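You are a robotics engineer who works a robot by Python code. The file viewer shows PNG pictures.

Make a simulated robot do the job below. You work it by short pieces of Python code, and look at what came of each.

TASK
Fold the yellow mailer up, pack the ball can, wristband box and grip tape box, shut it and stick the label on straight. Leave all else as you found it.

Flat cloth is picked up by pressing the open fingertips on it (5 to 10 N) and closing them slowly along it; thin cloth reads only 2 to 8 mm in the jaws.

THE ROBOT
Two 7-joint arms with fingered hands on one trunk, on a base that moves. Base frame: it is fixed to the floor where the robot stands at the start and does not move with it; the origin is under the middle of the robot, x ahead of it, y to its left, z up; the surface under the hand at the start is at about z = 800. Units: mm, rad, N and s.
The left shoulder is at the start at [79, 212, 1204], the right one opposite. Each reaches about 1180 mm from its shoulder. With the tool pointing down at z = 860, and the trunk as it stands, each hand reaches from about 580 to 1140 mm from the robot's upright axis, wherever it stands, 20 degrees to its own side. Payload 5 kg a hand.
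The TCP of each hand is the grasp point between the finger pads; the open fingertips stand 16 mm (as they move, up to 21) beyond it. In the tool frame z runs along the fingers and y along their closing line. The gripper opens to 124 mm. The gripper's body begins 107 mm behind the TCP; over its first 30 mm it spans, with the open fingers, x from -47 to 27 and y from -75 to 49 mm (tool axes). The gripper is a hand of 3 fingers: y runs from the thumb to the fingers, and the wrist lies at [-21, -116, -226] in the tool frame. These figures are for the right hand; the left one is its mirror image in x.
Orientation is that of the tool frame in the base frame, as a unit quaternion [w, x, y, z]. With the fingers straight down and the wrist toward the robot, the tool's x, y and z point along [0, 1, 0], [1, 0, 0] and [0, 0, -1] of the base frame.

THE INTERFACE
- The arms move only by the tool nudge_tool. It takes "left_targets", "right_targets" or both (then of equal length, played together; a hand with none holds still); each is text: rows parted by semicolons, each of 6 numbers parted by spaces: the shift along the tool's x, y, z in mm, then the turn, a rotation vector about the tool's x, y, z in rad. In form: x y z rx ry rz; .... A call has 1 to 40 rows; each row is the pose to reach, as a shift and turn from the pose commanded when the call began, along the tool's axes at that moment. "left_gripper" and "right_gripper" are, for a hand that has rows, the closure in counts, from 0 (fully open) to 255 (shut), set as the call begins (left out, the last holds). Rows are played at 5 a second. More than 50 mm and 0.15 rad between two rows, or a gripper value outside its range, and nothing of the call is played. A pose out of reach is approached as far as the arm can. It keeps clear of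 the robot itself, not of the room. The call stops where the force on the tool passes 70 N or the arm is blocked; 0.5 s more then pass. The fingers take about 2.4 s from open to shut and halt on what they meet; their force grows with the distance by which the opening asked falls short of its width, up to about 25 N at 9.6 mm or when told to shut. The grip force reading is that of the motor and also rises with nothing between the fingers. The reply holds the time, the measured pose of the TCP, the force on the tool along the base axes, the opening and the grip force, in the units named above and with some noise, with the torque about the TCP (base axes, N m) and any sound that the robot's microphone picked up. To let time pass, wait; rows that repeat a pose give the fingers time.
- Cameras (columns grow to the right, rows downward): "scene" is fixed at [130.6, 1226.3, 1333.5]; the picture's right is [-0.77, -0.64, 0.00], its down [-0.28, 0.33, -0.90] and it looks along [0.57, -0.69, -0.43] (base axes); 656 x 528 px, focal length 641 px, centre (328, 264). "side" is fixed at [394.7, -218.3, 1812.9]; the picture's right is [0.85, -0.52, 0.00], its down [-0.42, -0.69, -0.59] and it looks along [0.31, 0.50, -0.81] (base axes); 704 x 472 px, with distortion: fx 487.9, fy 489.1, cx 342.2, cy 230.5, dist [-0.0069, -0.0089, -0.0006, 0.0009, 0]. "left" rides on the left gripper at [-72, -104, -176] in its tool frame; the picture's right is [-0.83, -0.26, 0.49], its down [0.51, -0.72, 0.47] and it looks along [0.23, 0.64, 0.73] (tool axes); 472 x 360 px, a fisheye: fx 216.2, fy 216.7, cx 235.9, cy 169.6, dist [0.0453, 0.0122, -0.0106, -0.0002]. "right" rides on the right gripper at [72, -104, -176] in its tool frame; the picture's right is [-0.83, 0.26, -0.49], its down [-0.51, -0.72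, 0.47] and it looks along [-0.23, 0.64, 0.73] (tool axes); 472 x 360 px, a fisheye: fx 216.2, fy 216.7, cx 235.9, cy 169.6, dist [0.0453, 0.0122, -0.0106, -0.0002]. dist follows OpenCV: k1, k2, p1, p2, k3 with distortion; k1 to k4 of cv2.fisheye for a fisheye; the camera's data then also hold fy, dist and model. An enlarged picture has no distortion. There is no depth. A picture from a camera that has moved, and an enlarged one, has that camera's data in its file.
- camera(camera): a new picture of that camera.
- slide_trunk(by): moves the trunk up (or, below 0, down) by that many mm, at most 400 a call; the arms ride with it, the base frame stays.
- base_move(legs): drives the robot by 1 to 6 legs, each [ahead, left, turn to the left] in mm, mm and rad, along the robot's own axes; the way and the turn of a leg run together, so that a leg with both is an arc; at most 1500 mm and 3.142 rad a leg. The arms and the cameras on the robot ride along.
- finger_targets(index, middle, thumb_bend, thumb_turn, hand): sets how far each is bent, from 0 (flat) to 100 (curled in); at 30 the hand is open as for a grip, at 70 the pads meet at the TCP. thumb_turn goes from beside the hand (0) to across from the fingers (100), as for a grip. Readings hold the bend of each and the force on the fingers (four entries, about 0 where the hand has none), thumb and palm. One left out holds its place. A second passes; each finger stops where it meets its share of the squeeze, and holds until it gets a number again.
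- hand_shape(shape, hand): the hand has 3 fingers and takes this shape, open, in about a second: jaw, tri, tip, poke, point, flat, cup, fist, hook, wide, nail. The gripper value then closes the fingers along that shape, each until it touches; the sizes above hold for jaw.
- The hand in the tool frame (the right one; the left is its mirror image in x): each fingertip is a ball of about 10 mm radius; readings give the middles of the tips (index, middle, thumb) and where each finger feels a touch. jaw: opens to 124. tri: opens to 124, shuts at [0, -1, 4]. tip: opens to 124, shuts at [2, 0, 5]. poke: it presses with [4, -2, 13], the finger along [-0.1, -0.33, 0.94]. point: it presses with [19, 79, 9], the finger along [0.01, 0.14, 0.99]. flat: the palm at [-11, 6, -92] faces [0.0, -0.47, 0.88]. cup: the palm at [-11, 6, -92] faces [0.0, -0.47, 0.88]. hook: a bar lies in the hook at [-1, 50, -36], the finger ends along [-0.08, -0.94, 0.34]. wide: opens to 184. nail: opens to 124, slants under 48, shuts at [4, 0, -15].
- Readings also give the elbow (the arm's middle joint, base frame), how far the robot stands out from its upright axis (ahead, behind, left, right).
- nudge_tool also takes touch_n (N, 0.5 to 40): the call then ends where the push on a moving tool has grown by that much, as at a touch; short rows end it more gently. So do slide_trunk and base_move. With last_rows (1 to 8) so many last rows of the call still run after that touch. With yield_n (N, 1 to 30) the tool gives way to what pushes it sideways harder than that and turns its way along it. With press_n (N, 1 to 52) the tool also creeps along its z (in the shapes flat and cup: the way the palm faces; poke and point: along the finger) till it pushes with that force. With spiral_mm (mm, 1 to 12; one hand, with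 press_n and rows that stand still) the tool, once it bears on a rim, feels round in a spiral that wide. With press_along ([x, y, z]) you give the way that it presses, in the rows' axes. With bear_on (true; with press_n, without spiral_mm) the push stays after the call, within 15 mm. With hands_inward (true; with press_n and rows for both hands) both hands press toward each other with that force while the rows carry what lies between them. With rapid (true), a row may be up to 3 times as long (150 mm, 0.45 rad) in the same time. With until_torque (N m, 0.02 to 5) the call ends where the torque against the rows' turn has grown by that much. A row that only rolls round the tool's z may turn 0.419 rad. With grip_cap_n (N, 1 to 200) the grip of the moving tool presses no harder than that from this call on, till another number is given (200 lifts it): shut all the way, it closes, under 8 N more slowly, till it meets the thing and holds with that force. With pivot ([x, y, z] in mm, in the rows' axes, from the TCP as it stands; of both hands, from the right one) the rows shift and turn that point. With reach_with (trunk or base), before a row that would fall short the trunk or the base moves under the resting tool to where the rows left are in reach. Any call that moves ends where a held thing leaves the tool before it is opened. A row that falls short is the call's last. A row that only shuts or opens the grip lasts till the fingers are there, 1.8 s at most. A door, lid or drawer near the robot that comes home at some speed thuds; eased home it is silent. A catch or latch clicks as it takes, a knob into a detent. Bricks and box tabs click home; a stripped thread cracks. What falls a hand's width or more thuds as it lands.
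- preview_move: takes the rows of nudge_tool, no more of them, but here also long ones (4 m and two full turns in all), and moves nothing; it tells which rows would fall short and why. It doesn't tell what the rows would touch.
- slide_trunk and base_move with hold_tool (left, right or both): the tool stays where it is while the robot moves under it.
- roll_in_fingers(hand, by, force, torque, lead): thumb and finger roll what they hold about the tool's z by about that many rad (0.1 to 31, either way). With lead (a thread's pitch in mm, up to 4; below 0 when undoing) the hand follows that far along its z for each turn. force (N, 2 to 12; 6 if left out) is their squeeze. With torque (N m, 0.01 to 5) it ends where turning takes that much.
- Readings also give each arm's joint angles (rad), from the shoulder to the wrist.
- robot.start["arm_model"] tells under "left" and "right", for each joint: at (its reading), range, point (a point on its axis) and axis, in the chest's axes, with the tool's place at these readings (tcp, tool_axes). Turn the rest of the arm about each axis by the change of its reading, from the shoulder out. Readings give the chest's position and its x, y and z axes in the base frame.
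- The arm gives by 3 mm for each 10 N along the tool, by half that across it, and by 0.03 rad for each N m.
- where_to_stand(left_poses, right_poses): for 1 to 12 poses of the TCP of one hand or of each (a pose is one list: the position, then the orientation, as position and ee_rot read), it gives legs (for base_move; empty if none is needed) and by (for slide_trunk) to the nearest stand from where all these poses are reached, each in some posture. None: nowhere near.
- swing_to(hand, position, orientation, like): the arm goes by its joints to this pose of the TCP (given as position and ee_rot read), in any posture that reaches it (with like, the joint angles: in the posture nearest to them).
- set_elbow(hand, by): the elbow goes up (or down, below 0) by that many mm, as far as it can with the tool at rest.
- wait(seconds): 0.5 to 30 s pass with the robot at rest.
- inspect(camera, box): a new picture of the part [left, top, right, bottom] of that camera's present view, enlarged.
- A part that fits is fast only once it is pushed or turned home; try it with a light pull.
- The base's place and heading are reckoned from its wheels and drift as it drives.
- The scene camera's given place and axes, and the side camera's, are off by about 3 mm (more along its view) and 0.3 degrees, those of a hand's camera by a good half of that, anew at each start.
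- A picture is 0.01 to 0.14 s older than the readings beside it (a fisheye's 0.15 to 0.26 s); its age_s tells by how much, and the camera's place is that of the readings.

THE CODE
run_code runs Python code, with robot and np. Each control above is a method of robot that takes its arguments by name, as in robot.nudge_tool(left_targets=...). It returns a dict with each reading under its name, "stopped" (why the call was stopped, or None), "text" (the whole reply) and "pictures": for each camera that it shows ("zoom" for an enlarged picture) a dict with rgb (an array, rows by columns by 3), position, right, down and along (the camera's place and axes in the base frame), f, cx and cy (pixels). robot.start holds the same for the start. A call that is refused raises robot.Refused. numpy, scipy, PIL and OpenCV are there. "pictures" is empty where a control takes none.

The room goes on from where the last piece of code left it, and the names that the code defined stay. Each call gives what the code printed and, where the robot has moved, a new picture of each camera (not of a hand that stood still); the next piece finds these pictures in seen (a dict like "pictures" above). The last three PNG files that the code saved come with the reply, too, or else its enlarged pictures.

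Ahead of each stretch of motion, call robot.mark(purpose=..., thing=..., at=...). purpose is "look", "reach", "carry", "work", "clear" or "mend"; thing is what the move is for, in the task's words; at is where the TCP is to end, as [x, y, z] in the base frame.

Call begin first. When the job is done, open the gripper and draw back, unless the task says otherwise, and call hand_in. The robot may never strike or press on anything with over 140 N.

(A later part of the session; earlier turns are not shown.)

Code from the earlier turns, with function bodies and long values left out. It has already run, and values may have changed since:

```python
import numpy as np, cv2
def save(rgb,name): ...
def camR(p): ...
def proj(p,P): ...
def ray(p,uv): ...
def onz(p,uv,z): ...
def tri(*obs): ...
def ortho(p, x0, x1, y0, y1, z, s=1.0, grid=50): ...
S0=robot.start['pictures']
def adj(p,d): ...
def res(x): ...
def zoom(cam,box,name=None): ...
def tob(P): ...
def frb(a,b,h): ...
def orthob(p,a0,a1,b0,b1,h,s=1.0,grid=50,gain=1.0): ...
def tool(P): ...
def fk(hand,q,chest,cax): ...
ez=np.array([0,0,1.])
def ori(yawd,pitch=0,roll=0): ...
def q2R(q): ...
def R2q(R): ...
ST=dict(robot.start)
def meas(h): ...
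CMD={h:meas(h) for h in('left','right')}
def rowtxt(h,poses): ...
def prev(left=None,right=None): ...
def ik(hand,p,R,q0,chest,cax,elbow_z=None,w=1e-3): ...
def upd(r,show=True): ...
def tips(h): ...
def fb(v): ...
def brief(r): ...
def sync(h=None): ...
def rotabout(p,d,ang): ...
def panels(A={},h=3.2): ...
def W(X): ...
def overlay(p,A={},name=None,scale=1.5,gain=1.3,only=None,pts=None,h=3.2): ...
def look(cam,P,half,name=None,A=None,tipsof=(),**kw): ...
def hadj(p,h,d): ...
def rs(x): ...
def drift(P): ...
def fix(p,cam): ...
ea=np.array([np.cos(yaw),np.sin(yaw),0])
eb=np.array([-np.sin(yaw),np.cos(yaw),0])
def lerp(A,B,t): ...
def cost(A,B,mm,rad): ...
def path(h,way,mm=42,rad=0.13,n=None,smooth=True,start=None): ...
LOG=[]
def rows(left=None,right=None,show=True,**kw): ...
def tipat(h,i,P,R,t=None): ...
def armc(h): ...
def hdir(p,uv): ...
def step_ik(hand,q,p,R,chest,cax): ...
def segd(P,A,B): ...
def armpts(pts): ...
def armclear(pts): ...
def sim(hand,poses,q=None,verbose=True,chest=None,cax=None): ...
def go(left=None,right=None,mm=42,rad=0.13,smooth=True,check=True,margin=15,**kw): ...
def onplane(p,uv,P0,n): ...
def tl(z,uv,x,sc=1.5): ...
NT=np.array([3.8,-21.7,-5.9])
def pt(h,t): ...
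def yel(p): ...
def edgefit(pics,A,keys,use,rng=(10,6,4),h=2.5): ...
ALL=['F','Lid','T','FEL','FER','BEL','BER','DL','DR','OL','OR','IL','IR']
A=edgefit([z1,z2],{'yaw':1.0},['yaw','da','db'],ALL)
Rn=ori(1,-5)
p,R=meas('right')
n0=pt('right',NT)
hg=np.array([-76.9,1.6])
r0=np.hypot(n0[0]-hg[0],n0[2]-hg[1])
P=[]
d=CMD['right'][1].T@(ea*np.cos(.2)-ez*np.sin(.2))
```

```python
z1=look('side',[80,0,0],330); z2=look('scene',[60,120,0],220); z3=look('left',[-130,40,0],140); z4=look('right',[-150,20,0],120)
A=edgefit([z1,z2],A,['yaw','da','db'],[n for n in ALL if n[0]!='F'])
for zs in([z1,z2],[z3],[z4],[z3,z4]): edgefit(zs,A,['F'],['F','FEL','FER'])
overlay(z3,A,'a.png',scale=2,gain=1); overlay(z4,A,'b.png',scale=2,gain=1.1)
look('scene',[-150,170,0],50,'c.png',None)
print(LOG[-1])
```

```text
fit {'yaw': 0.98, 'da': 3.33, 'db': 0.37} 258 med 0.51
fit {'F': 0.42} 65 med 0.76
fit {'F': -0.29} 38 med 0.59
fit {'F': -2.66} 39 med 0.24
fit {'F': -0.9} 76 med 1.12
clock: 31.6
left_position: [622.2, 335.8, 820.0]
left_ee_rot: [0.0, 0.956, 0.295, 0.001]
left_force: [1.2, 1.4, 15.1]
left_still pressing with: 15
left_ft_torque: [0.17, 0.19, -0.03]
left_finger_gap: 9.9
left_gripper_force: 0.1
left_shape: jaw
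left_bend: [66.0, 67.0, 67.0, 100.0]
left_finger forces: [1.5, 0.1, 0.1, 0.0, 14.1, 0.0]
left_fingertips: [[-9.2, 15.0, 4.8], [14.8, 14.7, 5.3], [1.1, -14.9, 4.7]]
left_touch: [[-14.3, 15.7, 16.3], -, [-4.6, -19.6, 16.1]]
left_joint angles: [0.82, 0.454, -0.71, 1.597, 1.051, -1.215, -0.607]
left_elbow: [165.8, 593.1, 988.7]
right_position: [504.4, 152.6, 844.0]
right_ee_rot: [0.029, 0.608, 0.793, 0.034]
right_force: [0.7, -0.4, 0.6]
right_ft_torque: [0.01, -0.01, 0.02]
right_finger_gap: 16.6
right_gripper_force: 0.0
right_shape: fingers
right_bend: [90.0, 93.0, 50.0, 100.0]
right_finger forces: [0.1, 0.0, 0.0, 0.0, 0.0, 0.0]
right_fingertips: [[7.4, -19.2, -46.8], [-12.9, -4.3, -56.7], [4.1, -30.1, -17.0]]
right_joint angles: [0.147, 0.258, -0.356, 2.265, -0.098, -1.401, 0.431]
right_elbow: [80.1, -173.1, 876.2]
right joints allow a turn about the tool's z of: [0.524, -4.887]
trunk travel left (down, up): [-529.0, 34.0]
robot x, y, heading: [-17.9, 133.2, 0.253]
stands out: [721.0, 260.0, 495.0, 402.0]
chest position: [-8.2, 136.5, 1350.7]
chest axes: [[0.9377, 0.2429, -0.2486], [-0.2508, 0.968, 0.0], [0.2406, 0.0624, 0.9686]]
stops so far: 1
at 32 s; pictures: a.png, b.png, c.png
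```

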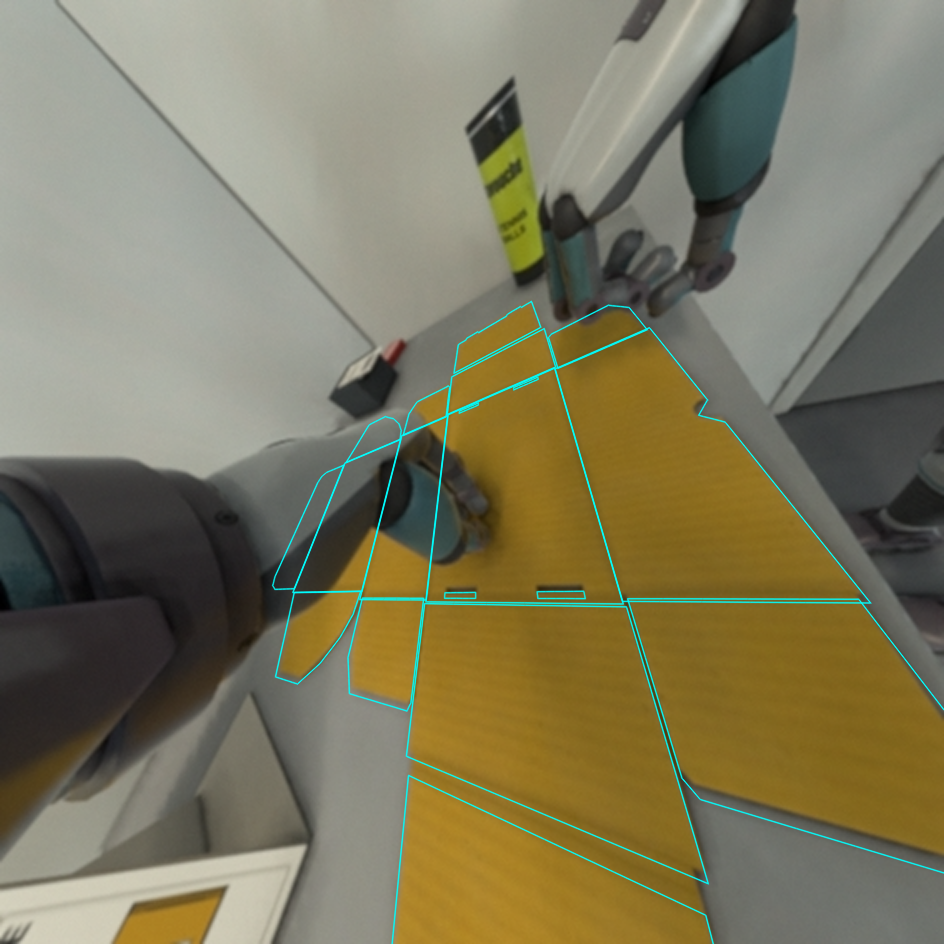

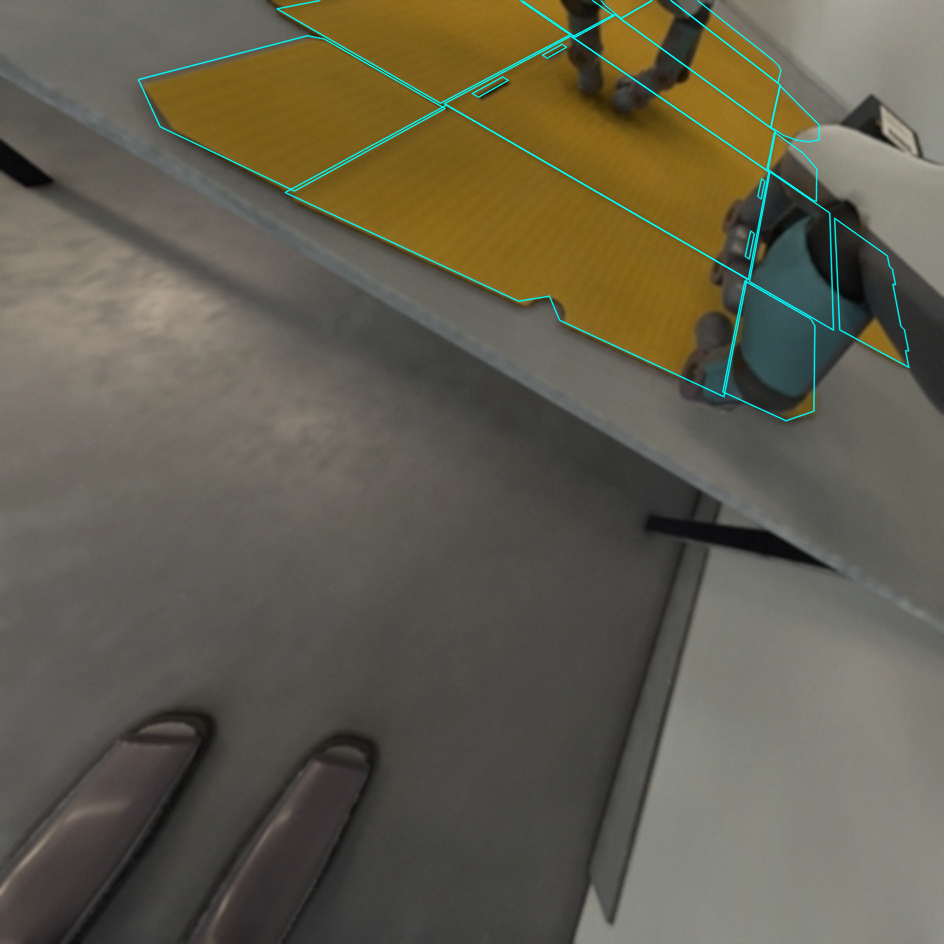

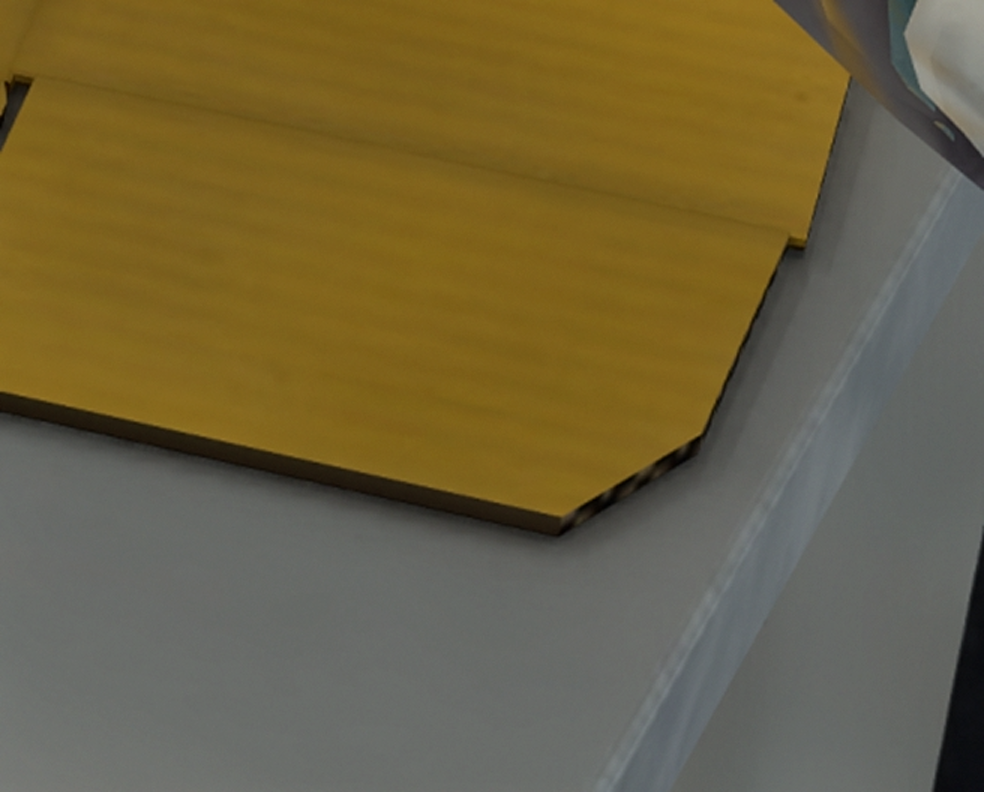

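```python
robot.mark(purpose='work',thing='slide the yellow mailer to the table edge',at=list(frb(-21,82,19)))
sync('left'); p,R=CMD['left']
rows(left=path('left',[(p-47*ea+24*eb,R)],mm=10),press_n=15,bear_on=True)
z1=look('side',[50,20,0],330); z2=look('scene',[20,140,0],220)
A=edgefit([z1,z2],{**A,'da':A['da']-45,'db':A['db']+23},['yaw','da','db'],ALL,rng=(14,8,4))
overlay(z1,A,'a.png')
z4=look('right',[-200,20,0],120,'b.png',A,scale=2,gain=1.1)
for uv in[(455,527),(500,437),(560,325),(600,255)]: print(tob(onz(fix(S0['scene'],'scene'),uv,800)).round(0))
```

```text
t 33.4 stopped: None ["left joints allow a turn about the tool's z of: [2.967, -2.443]", 'stops so far: 1']
  l tcp [-20.   80.7  19.6] F [ 3.9 -4.1 14.9] gap 9.2 ff [4.2, 0.1, 0.0, 0.0, 10.8, 0.1] elb [-395.  459.  187.] 
     tips [[-23.8, 64.0, 14.8], [-1.1, 71.9, 14.5], [-24.3, 94.0, 16.6]]
  r tcp [-133.4  -91.7   43.7] F [ 0.2 -0.7 -0.2] gap 16.6 ff [0.1, 0.0, 0.0, 0.1, 0.0, 0.0] elb [-625. -302.   80.] 
     tips [[-156.8, -84.6, 88.6], [-142.5, -104.6, 99.8], [-165.0, -88.1, 58.0]]
fit {'yaw': 0.95, 'da': -46.27, 'db': 22.62} 35 med 2.1
[-147.  556.    0.]
[-160.  397.    0.]
[-190.   87.    0.]
[-225. -227.    0.]
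at 33 s; pictures: scene, left, side, a.png, b.png
```

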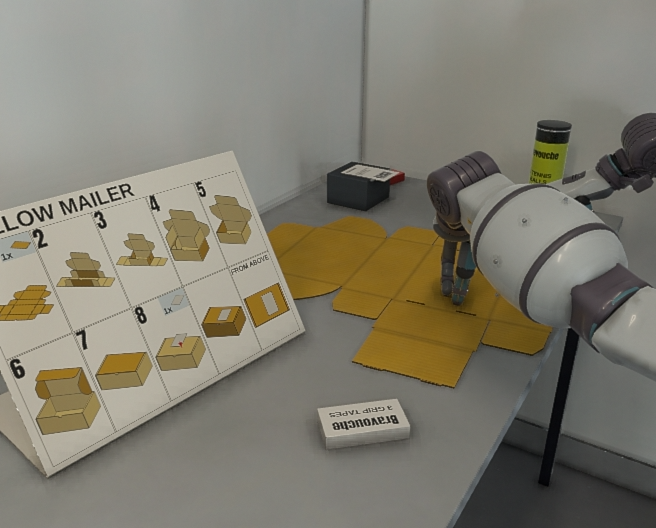

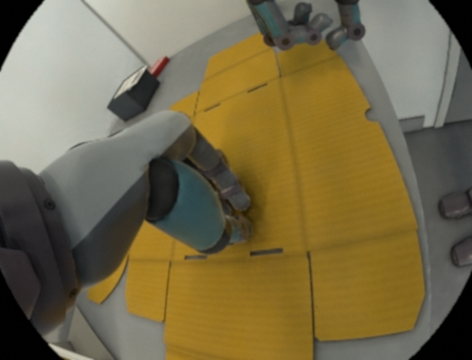

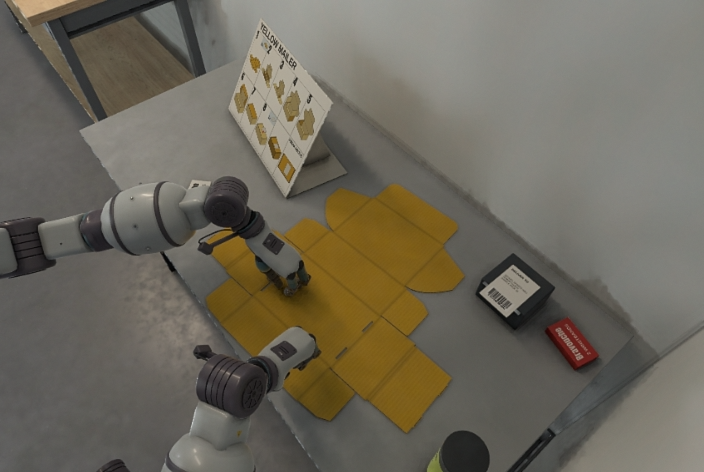

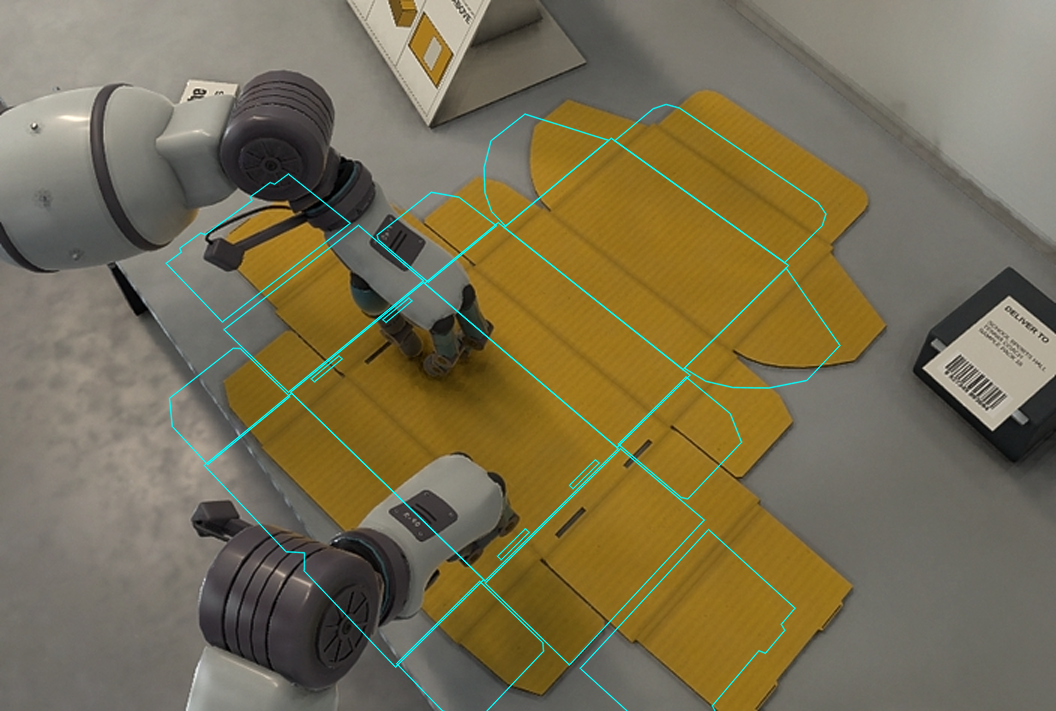

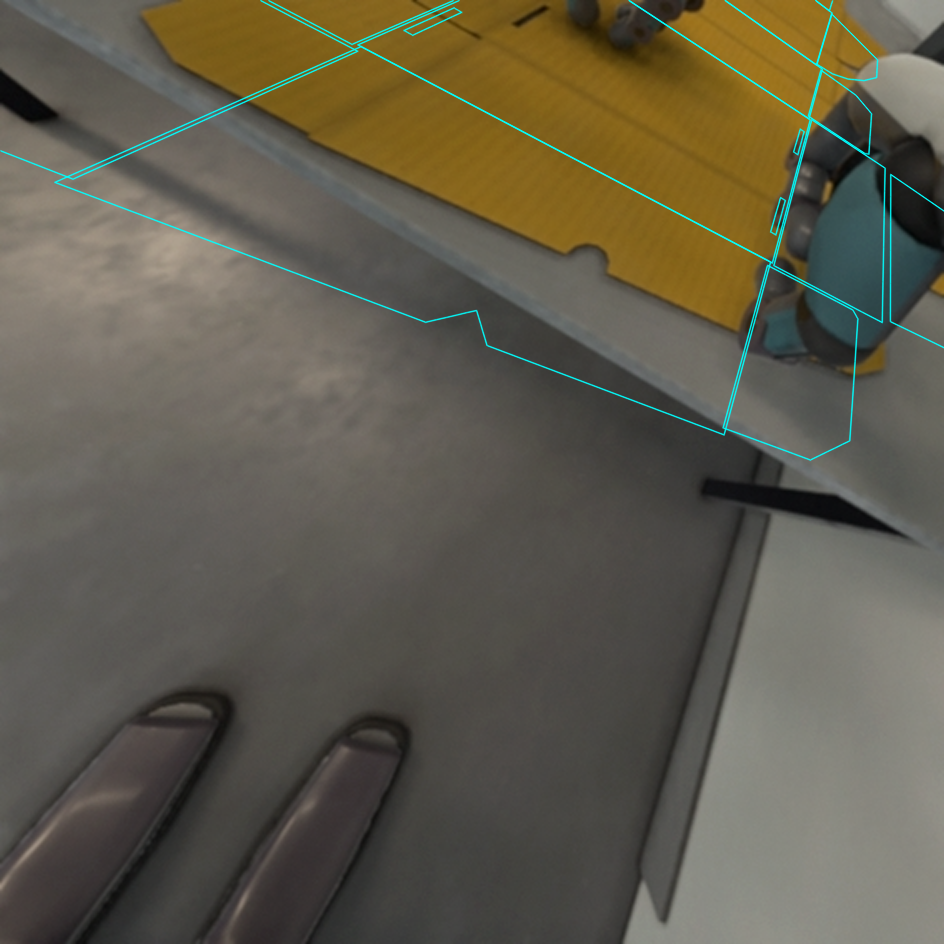

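```python
A=edgefit([z1,z2],{'yaw':1,'da':2,'db':1},['yaw','da','db'],ALL)
robot.mark(purpose='mend',thing='slide the yellow mailer to the table edge',at=list(frb(-135,-70,10)))
upd(robot.finger_targets(index=12,hand='right'),False)
import time
print(ST['right_fingertips'],ST['right_bend'],[tob(t).round(1) for t in tips('right')])
look('left',[-80,-88,60],100,'b.png',None,gain=1.1,tipsof=['right'])
```

```text
fit {'yaw': 1.22, 'da': 0.23, 'db': 1.85} 322 med 0.61
[[8.8, 7.8, -14.4], [-12.9, -4.3, -56.7], [1.9, -30.0, -16.9]] [75.0, 93.0, 50.0, 100.0] [array([-127.8,  -82.7,   57.4]), array([-143.2, -104.5,   98.5]), array([-165.5,  -90.2,   56.6])]
at 35 s; pictures: scene, right, side, b.png
```

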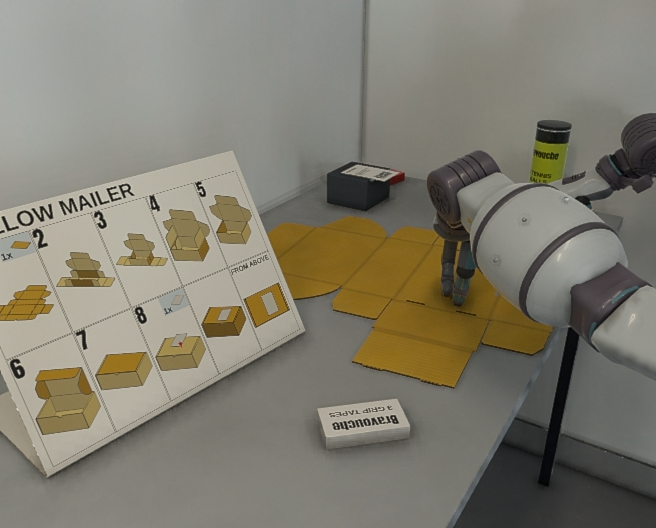

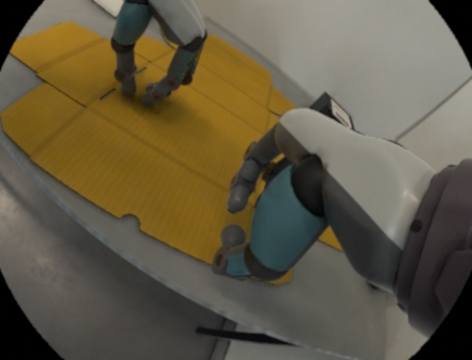

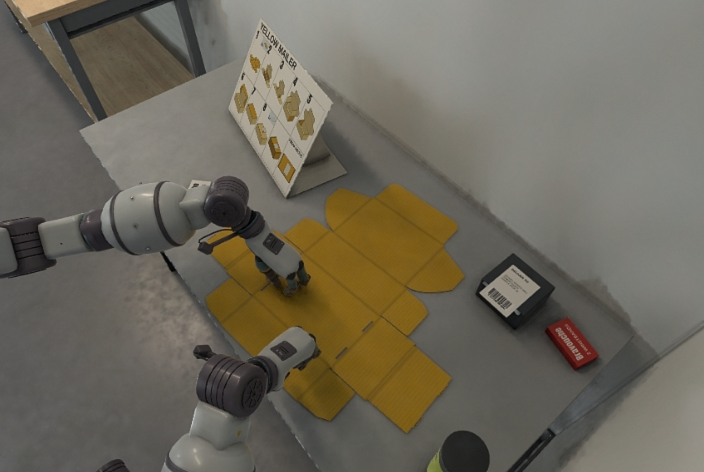

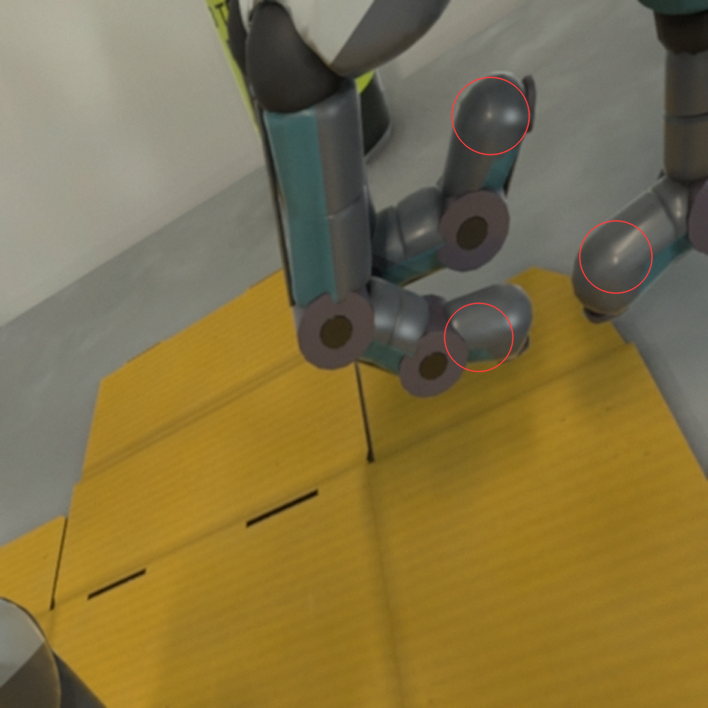

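```python
sync('left'); p,R=CMD['left']
rows(left=[(p+5*ez,R),(p+9*ez,R)],show=False)
upd(robot.wait(seconds=2.0))
print(ST['right_fingertips'],ST['right_bend'])
zb=look('left',[-40,-88,50],70,'b.png',None,gain=1.1,tipsof=['right'])
```

```text
t 38.5 stopped: None ['stops so far: 1']
  l tcp [-21.2  83.5  19.2] F [ 0.9 -0.3 -0.1] gap 9.2 ff [0.0, 0.0, 0.0, 0.0, 0.1, 0.1] elb [-396.  462.  184.] 
     tips [[-25.0, 66.8, 14.4], [-2.2, 74.7, 13.9], [-26.5, 98.7, 15.3]]
  r tcp [-133.7  -90.    41.8] F [ 0.4 -0.2  0.8] gap 115.7 ff [0.0, 0.1, 0.0, 0.0, 0.0, 0.1] elb [-625. -303.   80.] 
     tips [[-34.9, -76.0, 63.8], [-142.7, -103.0, 97.9], [-164.7, -88.7, 56.2]]
[[12.5, 100.5, -13.4], [-12.9, -4.3, -56.7], [1.7, -29.6, -17.0]] [14.0, 93.0, 43.0, 100.0]
at 38 s; pictures: scene, right, side, b.png
```

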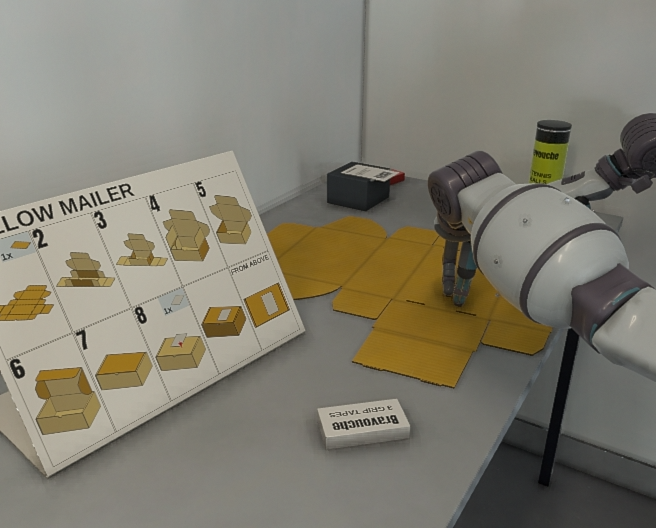

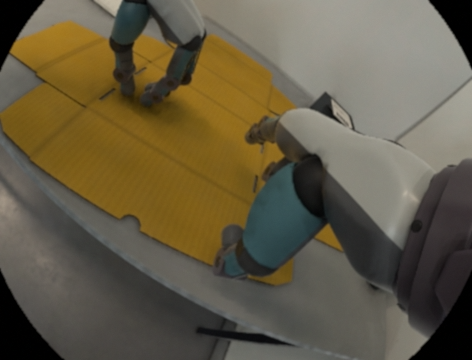

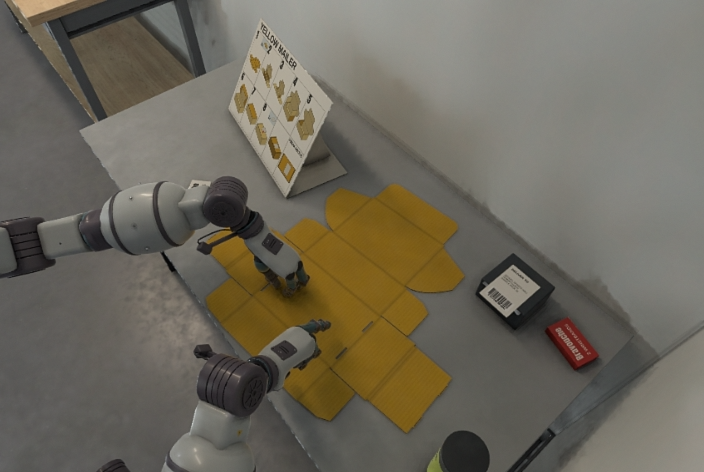

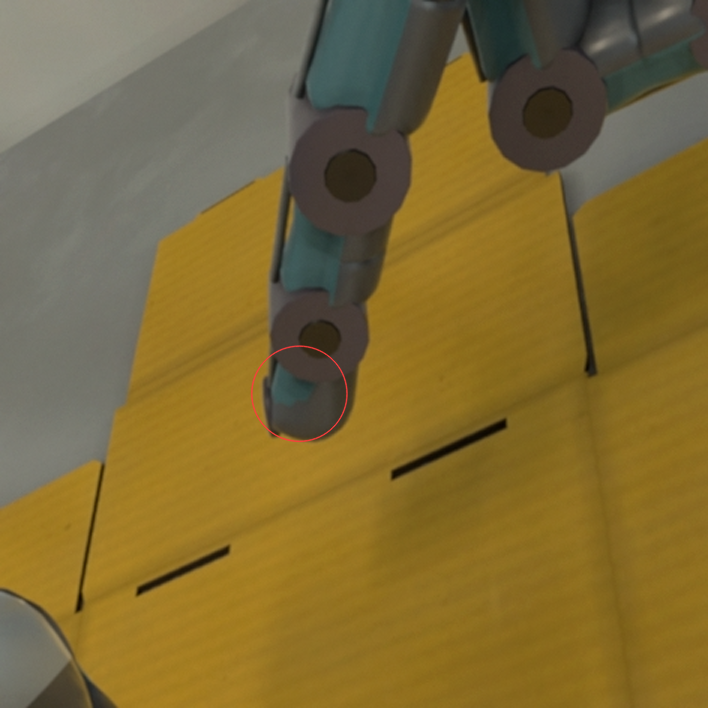

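```python
sync(); p,R=CMD['left']
Rd=ori(1,-5); P1=tipat('right',0,[-15,-65,19],Rd)
go(left=[(p+5*ez,R)],right=[P1],show=False)
rows(right=[tipat('right',0,[-15,-65,14],Rd),tipat('right',0,[-15,-65,12.5],Rd)],press_n=7)
print(ST.get('right_touch'))
robot.mark(purpose='work',thing='slide the yellow mailer to the table edge',at=list(meas('right')[0]-48*ea+20*eb))
p,R=CMD['right']
rows(right=path('right',[(p-48*ea+20*eb,R)],mm=9),press_n=7)
z1=look('side',[50,20,0],330); z2=look('scene',[20,140,0],220)
A=edgefit([z1,z2],{**A,'da':A['da']-45,'db':A['db']+19},['yaw','da','db'],ALL,rng=(14,8,4))
overlay(z1,A,'a.png')
```

```text
t 40.9 stopped: None ["right joints allow a turn about the tool's z of: [1.571, -4.363]", 'stops so far: 1']
  l tcp [-21.5  83.9  26. ] F [ 1.5  0.  -0.3] gap 9.2 ff [0.0, 0.1, 0.1, 0.0, 0.1, 0.0] elb [-390.  462.  183.] 
     tips [[-25.3, 67.2, 21.2], [-2.6, 75.1, 20.7], [-26.8, 99.1, 22.1]]
  r tcp [-117.5  -80.9    3.7] F [-0.6  0.1  2.2] gap 118.2 ff [2.8, 0.0, 0.0, 0.0, 0.0, 0.1] elb [-587. -283.   76.] 
     tips [[-14.2, -66.6, 8.9], [-117.2, -93.7, 60.6], [-145.7, -79.6, 22.9]]
[[12.6, 104.2, -5.9], None, None]
t 42.7 stopped: None ["right joints allow a turn about the tool's z of: [0.524, -4.538]", 'stops so far: 1']
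  l tcp [-21.2  83.7  26. ] F [-0.6 -0.4 -0.2] gap 9.2 ff [0.1, 0.0, 0.0, 0.0, 0.1, 0.0] elb [-390.  462.  183.] 
     tips [[-25.0, 67.0, 21.2], [-2.3, 75.0, 20.7], [-26.5, 98.9, 22.1]]
  r tcp [-167.3  -61.9   -1.6] F [0.6 0.6 0.5] gap 128.5 ff [0.6, 0.0, 0.1, 0.1, 0.0, 0.0] elb [-630. -278.   74.] 
     tips [[-52.6, -43.4, 11.8], [-166.9, -74.7, 55.3], [-195.5, -60.5, 17.7]]
fit {'yaw': 1.24, 'da': -48.69, 'db': 22.79} 30 med 1.51
at 43 s; pictures: scene, right, left, side, a.png
```

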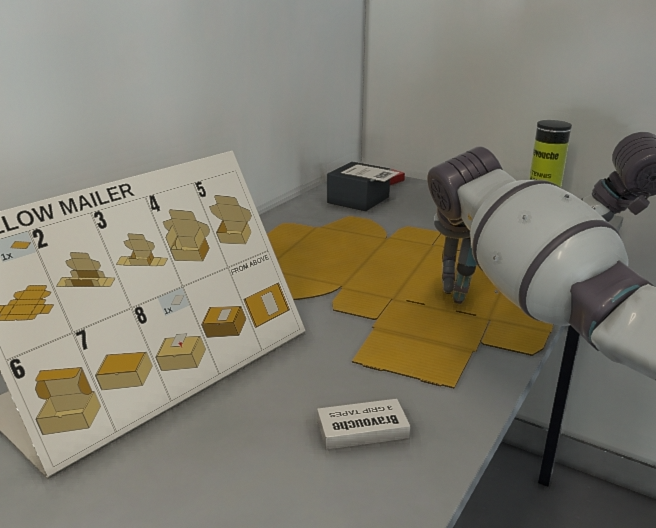

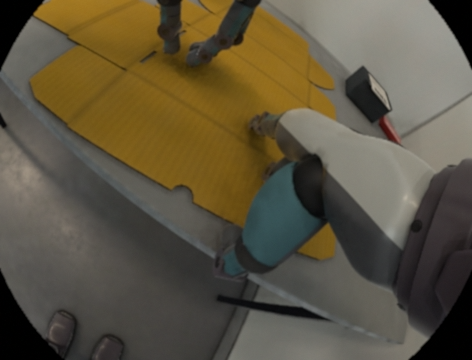

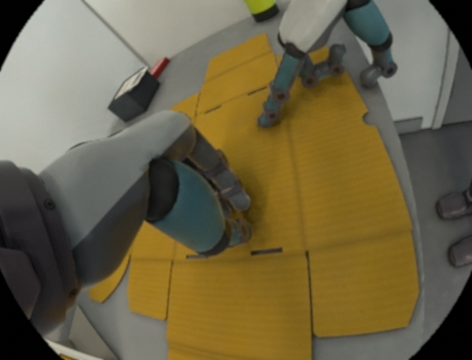

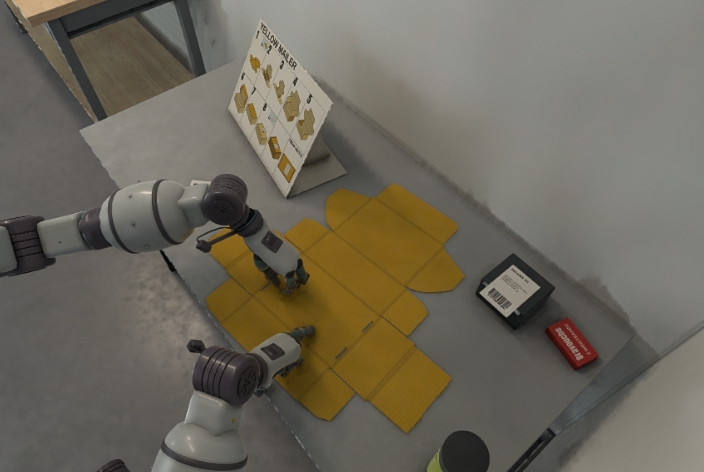

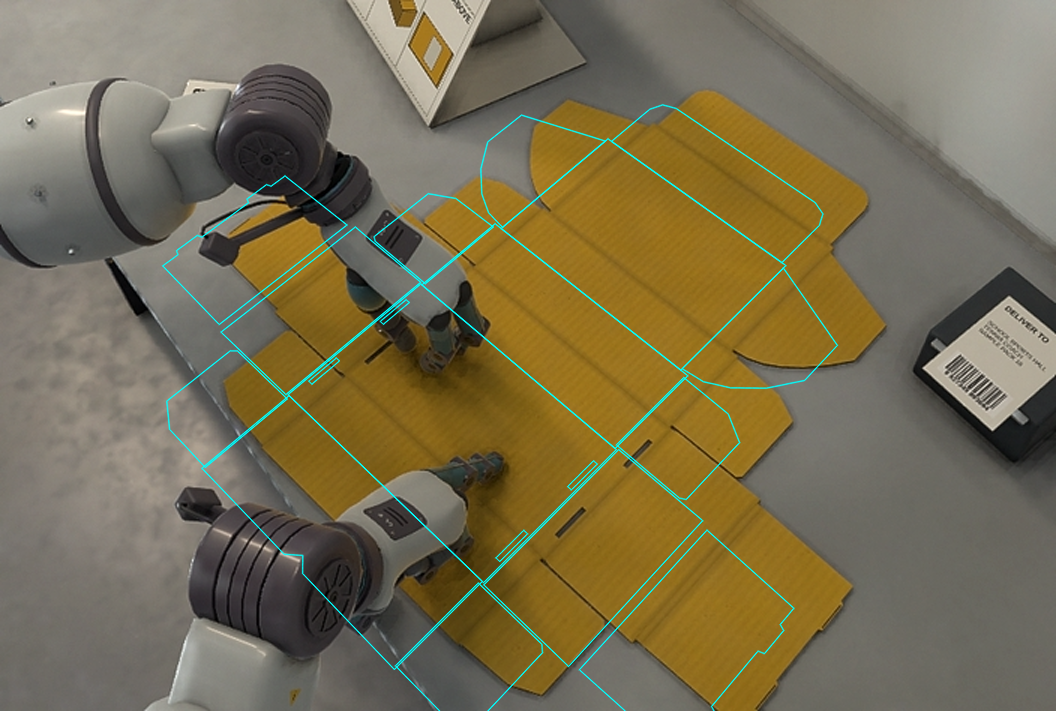

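```python
for t in LOG[-2:]: print('\n'.join(l for l in t.split('\n') if l.startswith('right'))); print()
A=edgefit([z1,z2],{'yaw':1,'da':0,'db':2},['yaw','da','db'],ALL)
zb=look('left',[-110,-60,40],90,'b.png',None,gain=1.1,tipsof=['right'])
```

```text
right_position: [517.6, 166.6, 803.7]
right_ee_rot: [-0.023, 0.608, 0.793, -0.031]
right_force: [-0.6, -0.1, 2.2]
right_ft_torque: [0.13, -0.27, 0.06]
right_finger_gap: 118.2
right_gripper_force: 1.4
right_shape: fingers
right_bend: [10.0, 93.0, 41.0, 100.0]
right_finger forces: [2.8, 0.0, 0.0, 0.0, 0.0, 0.1]
right_fingertips: [[12.8, 102.8, -13.2], [-12.9, -4.3, -56.7], [1.7, -29.6, -17.0]]
right_touch: [[12.6, 104.2, -5.9], -, -]
right_joint angles: [0.234, 0.216, -0.354, 2.128, -0.019, -1.504, 0.405]
right_elbow: [112.2, -144.7, 875.9]
right joints allow a turn about the tool's z of: [1.571, -4.363]

right_position: [464.6, 172.8, 798.4]
right_ee_rot: [-0.024, 0.609, 0.793, -0.032]
right_force: [0.4, 0.7, 0.5]
right_ft_torque: [0.03, -0.07, 0.01]
right_finger_gap: 128.5
right_gripper_force: 0.2
right_shape: fingers
right_bend: [3.0, 93.0, 41.0, 100.0]
right_finger forces: [0.6, 0.0, 0.1, 0.1, 0.0, 0.0]
right_fingertips: [[17.0, 113.5, -22.6], [-12.9, -4.3, -56.7], [1.7, -29.6, -17.0]]
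right_touch: [[17.5, 114.1, -14.4], -, -]
right_joint angles: [0.147, 0.208, -0.398, 2.203, -0.089, -1.508, 0.435]
right_elbow: [69.4, -149.7, 873.9]
right joints allow a turn about the tool's z of: [0.524, -4.538]

fit {'yaw': 1.22, 'da': 0.16, 'db': 1.75} 325 med 0.62
at 43 s; pictures: b.png
```

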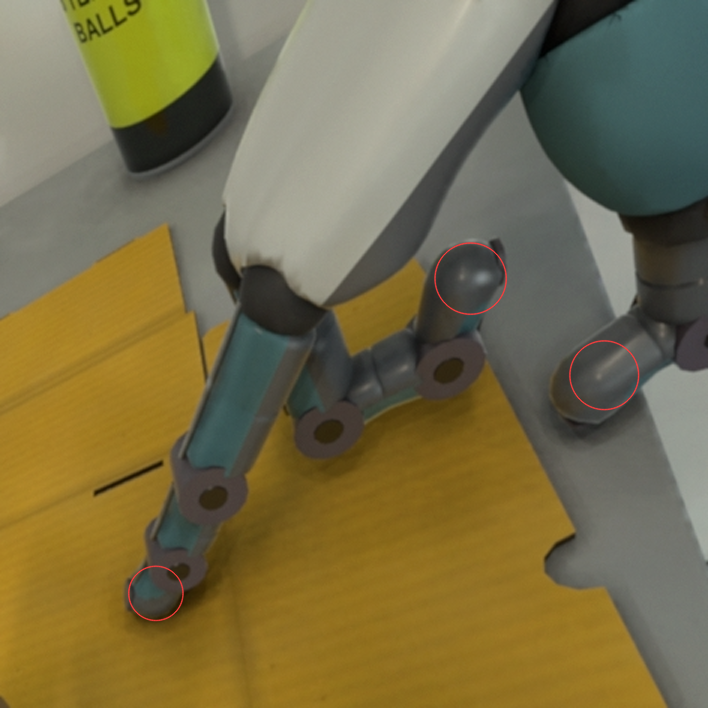

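```python
robot.mark(purpose='mend',thing='slide the yellow mailer to the table edge',at=list(frb(25,48,12)))
upd(robot.hand_shape(shape='wide',hand='left'),False); print(ST['left_fingertips'])
sync()
TH=np.array([1.7,-29.6,-17.0])
Rl=ori(3,22)
wayR=[tipat('right',2,[-215,-62,35],ori(2,5),TH),tipat('right',2,[-255,-65,15],Rl,TH)]
go(left=[(frb(25,48,22),ori(-80))],right=wayR,left_gripper=50,rad=0.1,mm=25)
print(ST['left_fingertips'],ST['right_fingertips'],ST['right_joint angles'],armclear(armc('right')))
zb=look('right',[25,48,30],110,'b.png',None,gain=1.1,tipsof=['left'])
```

```text
[[-9.9, 100.4, -17.7], [15.9, 98.8, -15.8], [0.6, -100.9, -17.3]]
t 45.8 stopped: None ["left joints allow a turn about the tool's z of: [2.618, -2.793]", "right joints allow a turn about the tool's z of: [0.175, -5.411]", 'stops so far: 1']
  l tcp [26.  46.8 21. ] F [-0.3 -0.5  0.6] gap 146.6 ff [0.0, 0.0, 0.1, 0.1, 0.0, 0.0] elb [-336.  412.  197.] 
     tips [[32.3, -37.0, 24.4], [56.5, -33.1, 23.2], [11.0, 129.0, 25.7]]
  r tcp [-221.9  -65.7   11.4] F [ 0.7 -0.1  0.1] gap 131.3 ff [0.1, 0.0, 0.0, 0.0, 0.0, 0.0] elb [-790. -318.  118.] 
     tips [[-126.3, -40.0, 78.1], [-246.0, -80.3, 62.4], [-255.8, -66.0, 16.3]]
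[[-8.7, 83.6, -3.4], [15.8, 84.1, -2.3], [-0.1, -83.6, -4.7]] [[20.5, 114.7, -26.1], [-12.9, -4.3, -56.7], [1.7, -29.6, -17.0]] [-0.216, 0.295, -0.428, 2.332, -0.471, -0.883, 0.611] {'can': 357, 'tab': 171, 'wall': 94, 'board': 631}
at 46 s; pictures: scene, right, left, side, b.png
```

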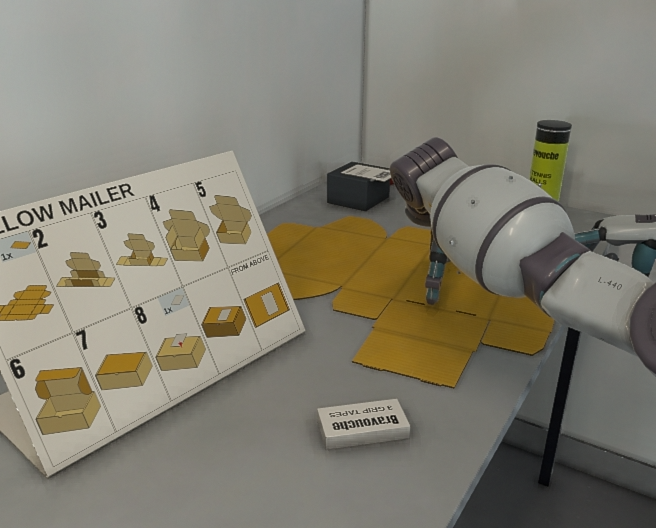

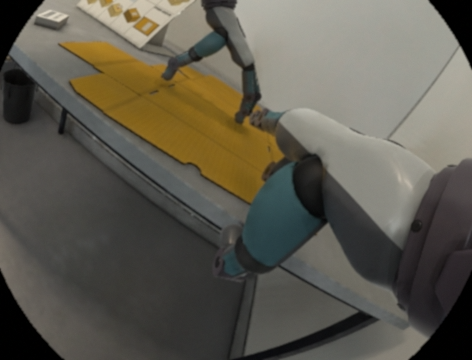

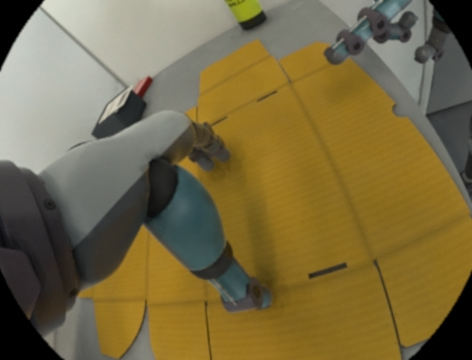

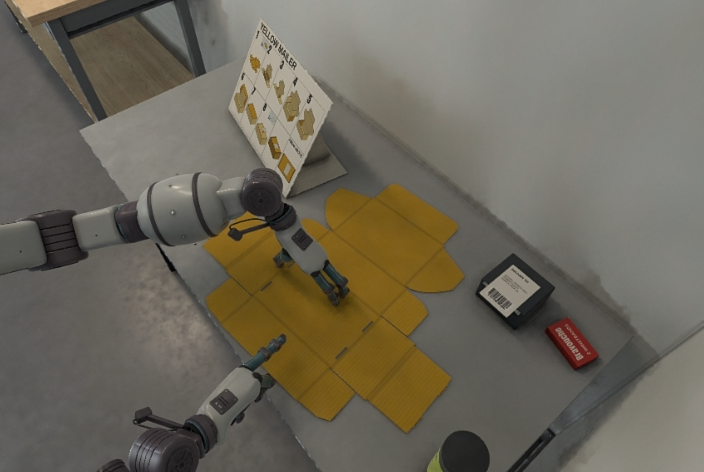

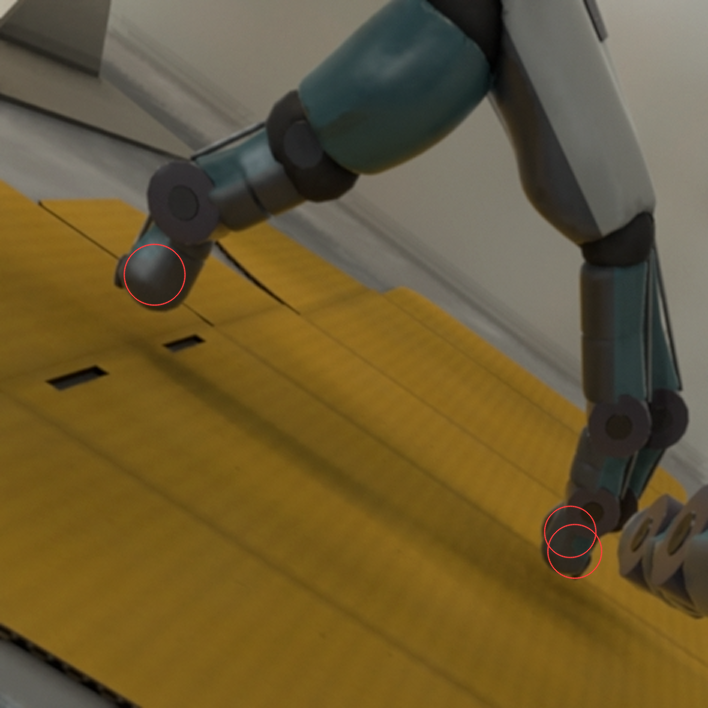

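```python
rows(left=[(frb(25,44,14),ori(-80)),(frb(25,44,9.5),ori(-80)),(frb(25,44,8),ori(-80))],press_n=12); print(ST.get('left_touch'))
robot.mark(purpose='work',thing='slide the yellow mailer to the table edge',at=list(frb(-25,64,9)))
p,R=CMD['left']
rows(left=path('left',[(p-50*ea+20*eb,R)],mm=10),press_n=12,bear_on=True)
z1=look('side',[50,20,0],330); z2=look('scene',[20,140,0],220)
A2=edgefit([z1,z2],{**A,'da':A['da']-46,'db':A['db']+19},['yaw','da','db'],ALL,rng=(14,8,4))
overlay(z1,A2,'a.png')
```

```text
t 47.0 stopped: None ["left joints allow a turn about the tool's z of: [2.618, -2.793]", 'stops so far: 1']
  l tcp [25.5 42.4  9.5] F [-0.7  1.5 18.4] gap 149.2 ff [0.0, 12.0, 0.0, 0.1, 6.1, 0.0] elb [-344.  407.  193.] 
     tips [[31.6, -41.4, 14.5], [54.3, -36.8, 15.1], [11.7, 126.5, 13.3]]
  r tcp [-224.7  -65.    10.7] F [-0.  -0.8 -0.7] gap 131.3 ff [0.0, 0.1, 0.1, 0.1, 0.0, 0.0] elb [-794. -319.  120.] 
     tips [[-129.1, -39.1, 77.3], [-248.9, -79.4, 61.8], [-258.6, -65.2, 15.6]]
[None, [10.4, 85.6, 6.4], [4.5, -89.1, 4.0]]
t 48.7 stopped: None ["left joints allow a turn about the tool's z of: [2.793, -2.618]", 'stops so far: 1']
  l tcp [-21.7  61.1   8.7] F [ 3.7 -2.1 13.3] gap 148.5 ff [0.0, 9.3, 0.0, 0.0, 4.3, 0.0] elb [-381.  442.  187.] 
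     tips [[-15.0, -22.6, 13.7], [8.4, -20.2, 12.7], [-38.2, 143.7, 12.1]]
  r tcp [-222.9  -65.9   10.5] F [ 0.9  0.6 -0.5] gap 131.3 ff [0.1, 0.1, 0.0, 0.0, 0.0, 0.0] elb [-793. -318.  118.] 
     tips [[-127.3, -40.1, 77.2], [-247.0, -80.5, 61.5], [-256.7, -66.2, 15.4]]
fit {'yaw': 0.5, 'da': -39.79, 'db': 22.74} 34 med 1.18
at 49 s; pictures: scene, left, side, a.png
```

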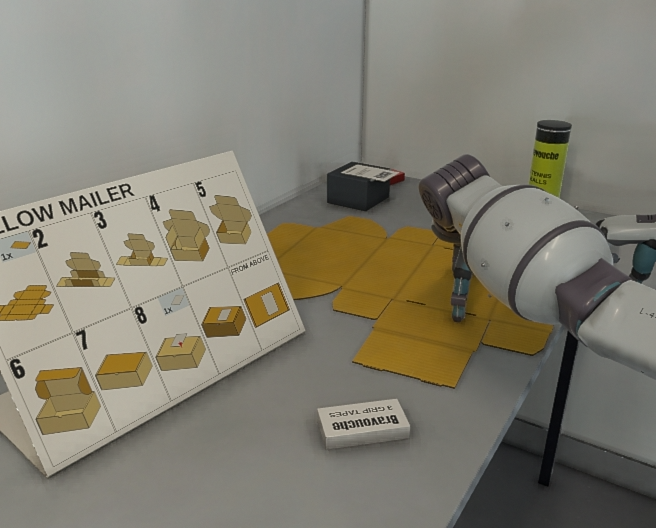

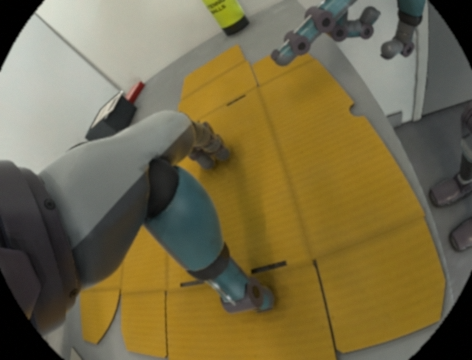

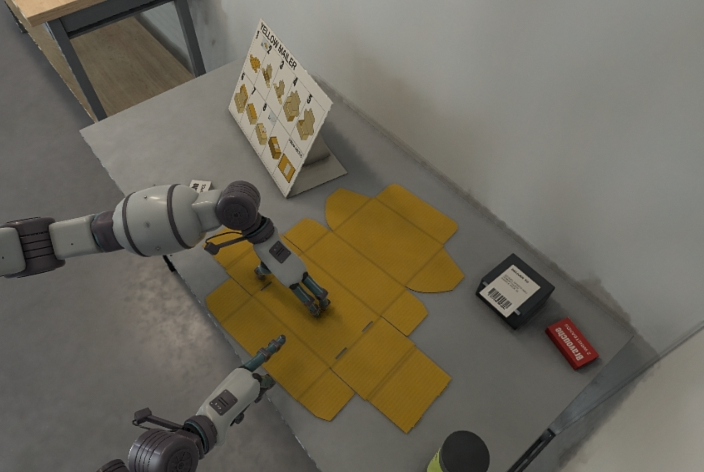

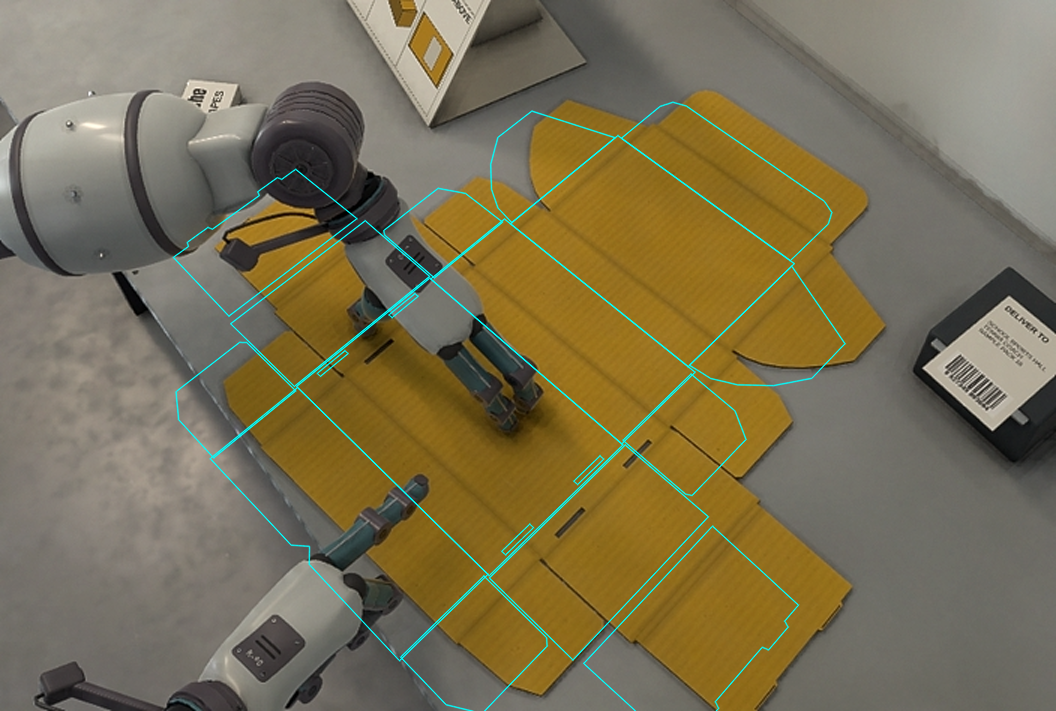

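```python
A=edgefit([z1,z2],{'yaw':1,'da':0,'db':2},['yaw','da','db'],ALL)
robot.mark(purpose='mend',thing='thumbnail under the front wall',at=list(frb(-160,-45,25)))
sync('right')
go(right=[(frb(-205,-55,45),ori(2,28))],show=False)
upd(robot.hand_shape(shape='jaw',hand='right'),False)
Rn=ori(1,32)
go(right=[(frb(-172,-45,42),Rn)],mm=8,right_gripper=175,show=False)
upd(robot.wait(seconds=0.6))
print(ST['right_fingertips'],ST['right_joint angles'])
zb=look('left',[-190,-45,35],50,'b.png',None,gain=1.1,tipsof=['right'],scale=2)
```

```text
fit {'yaw': 1.22, 'da': -0.26, 'db': 1.98} 323 med 0.62
t 53.6 stopped: None ['stops so far: 1']
  l tcp [-22.9  62.5   9.1] F [ 0.8 -2.5 11.8] gap 148.9 ff [0.0, 8.7, 0.0, 0.1, 3.0, 0.1] elb [-382.  441.  187.] 
     tips [[-16.6, -21.3, 14.1], [7.7, -16.5, 13.6], [-42.4, 145.4, 12.7]]
  r tcp [-170.1  -43.2   42. ] F [1.2 0.1 0.3] gap 39.8 ff [0.0, 0.1, 0.0, 0.0, 0.0, 0.1] elb [-769. -280.  102.] 
     tips [[-143.0, -35.0, 53.4], [-142.0, -58.8, 53.3], [-193.4, -43.7, 23.1]]
[[7.9, 29.1, 4.7], [-15.9, 29.7, 5.3], [-0.1, -29.8, 3.7]] [-0.159, 0.215, -0.457, 2.272, -0.686, -0.78, 0.712]
at 54 s; pictures: scene, right, side, b.png
```

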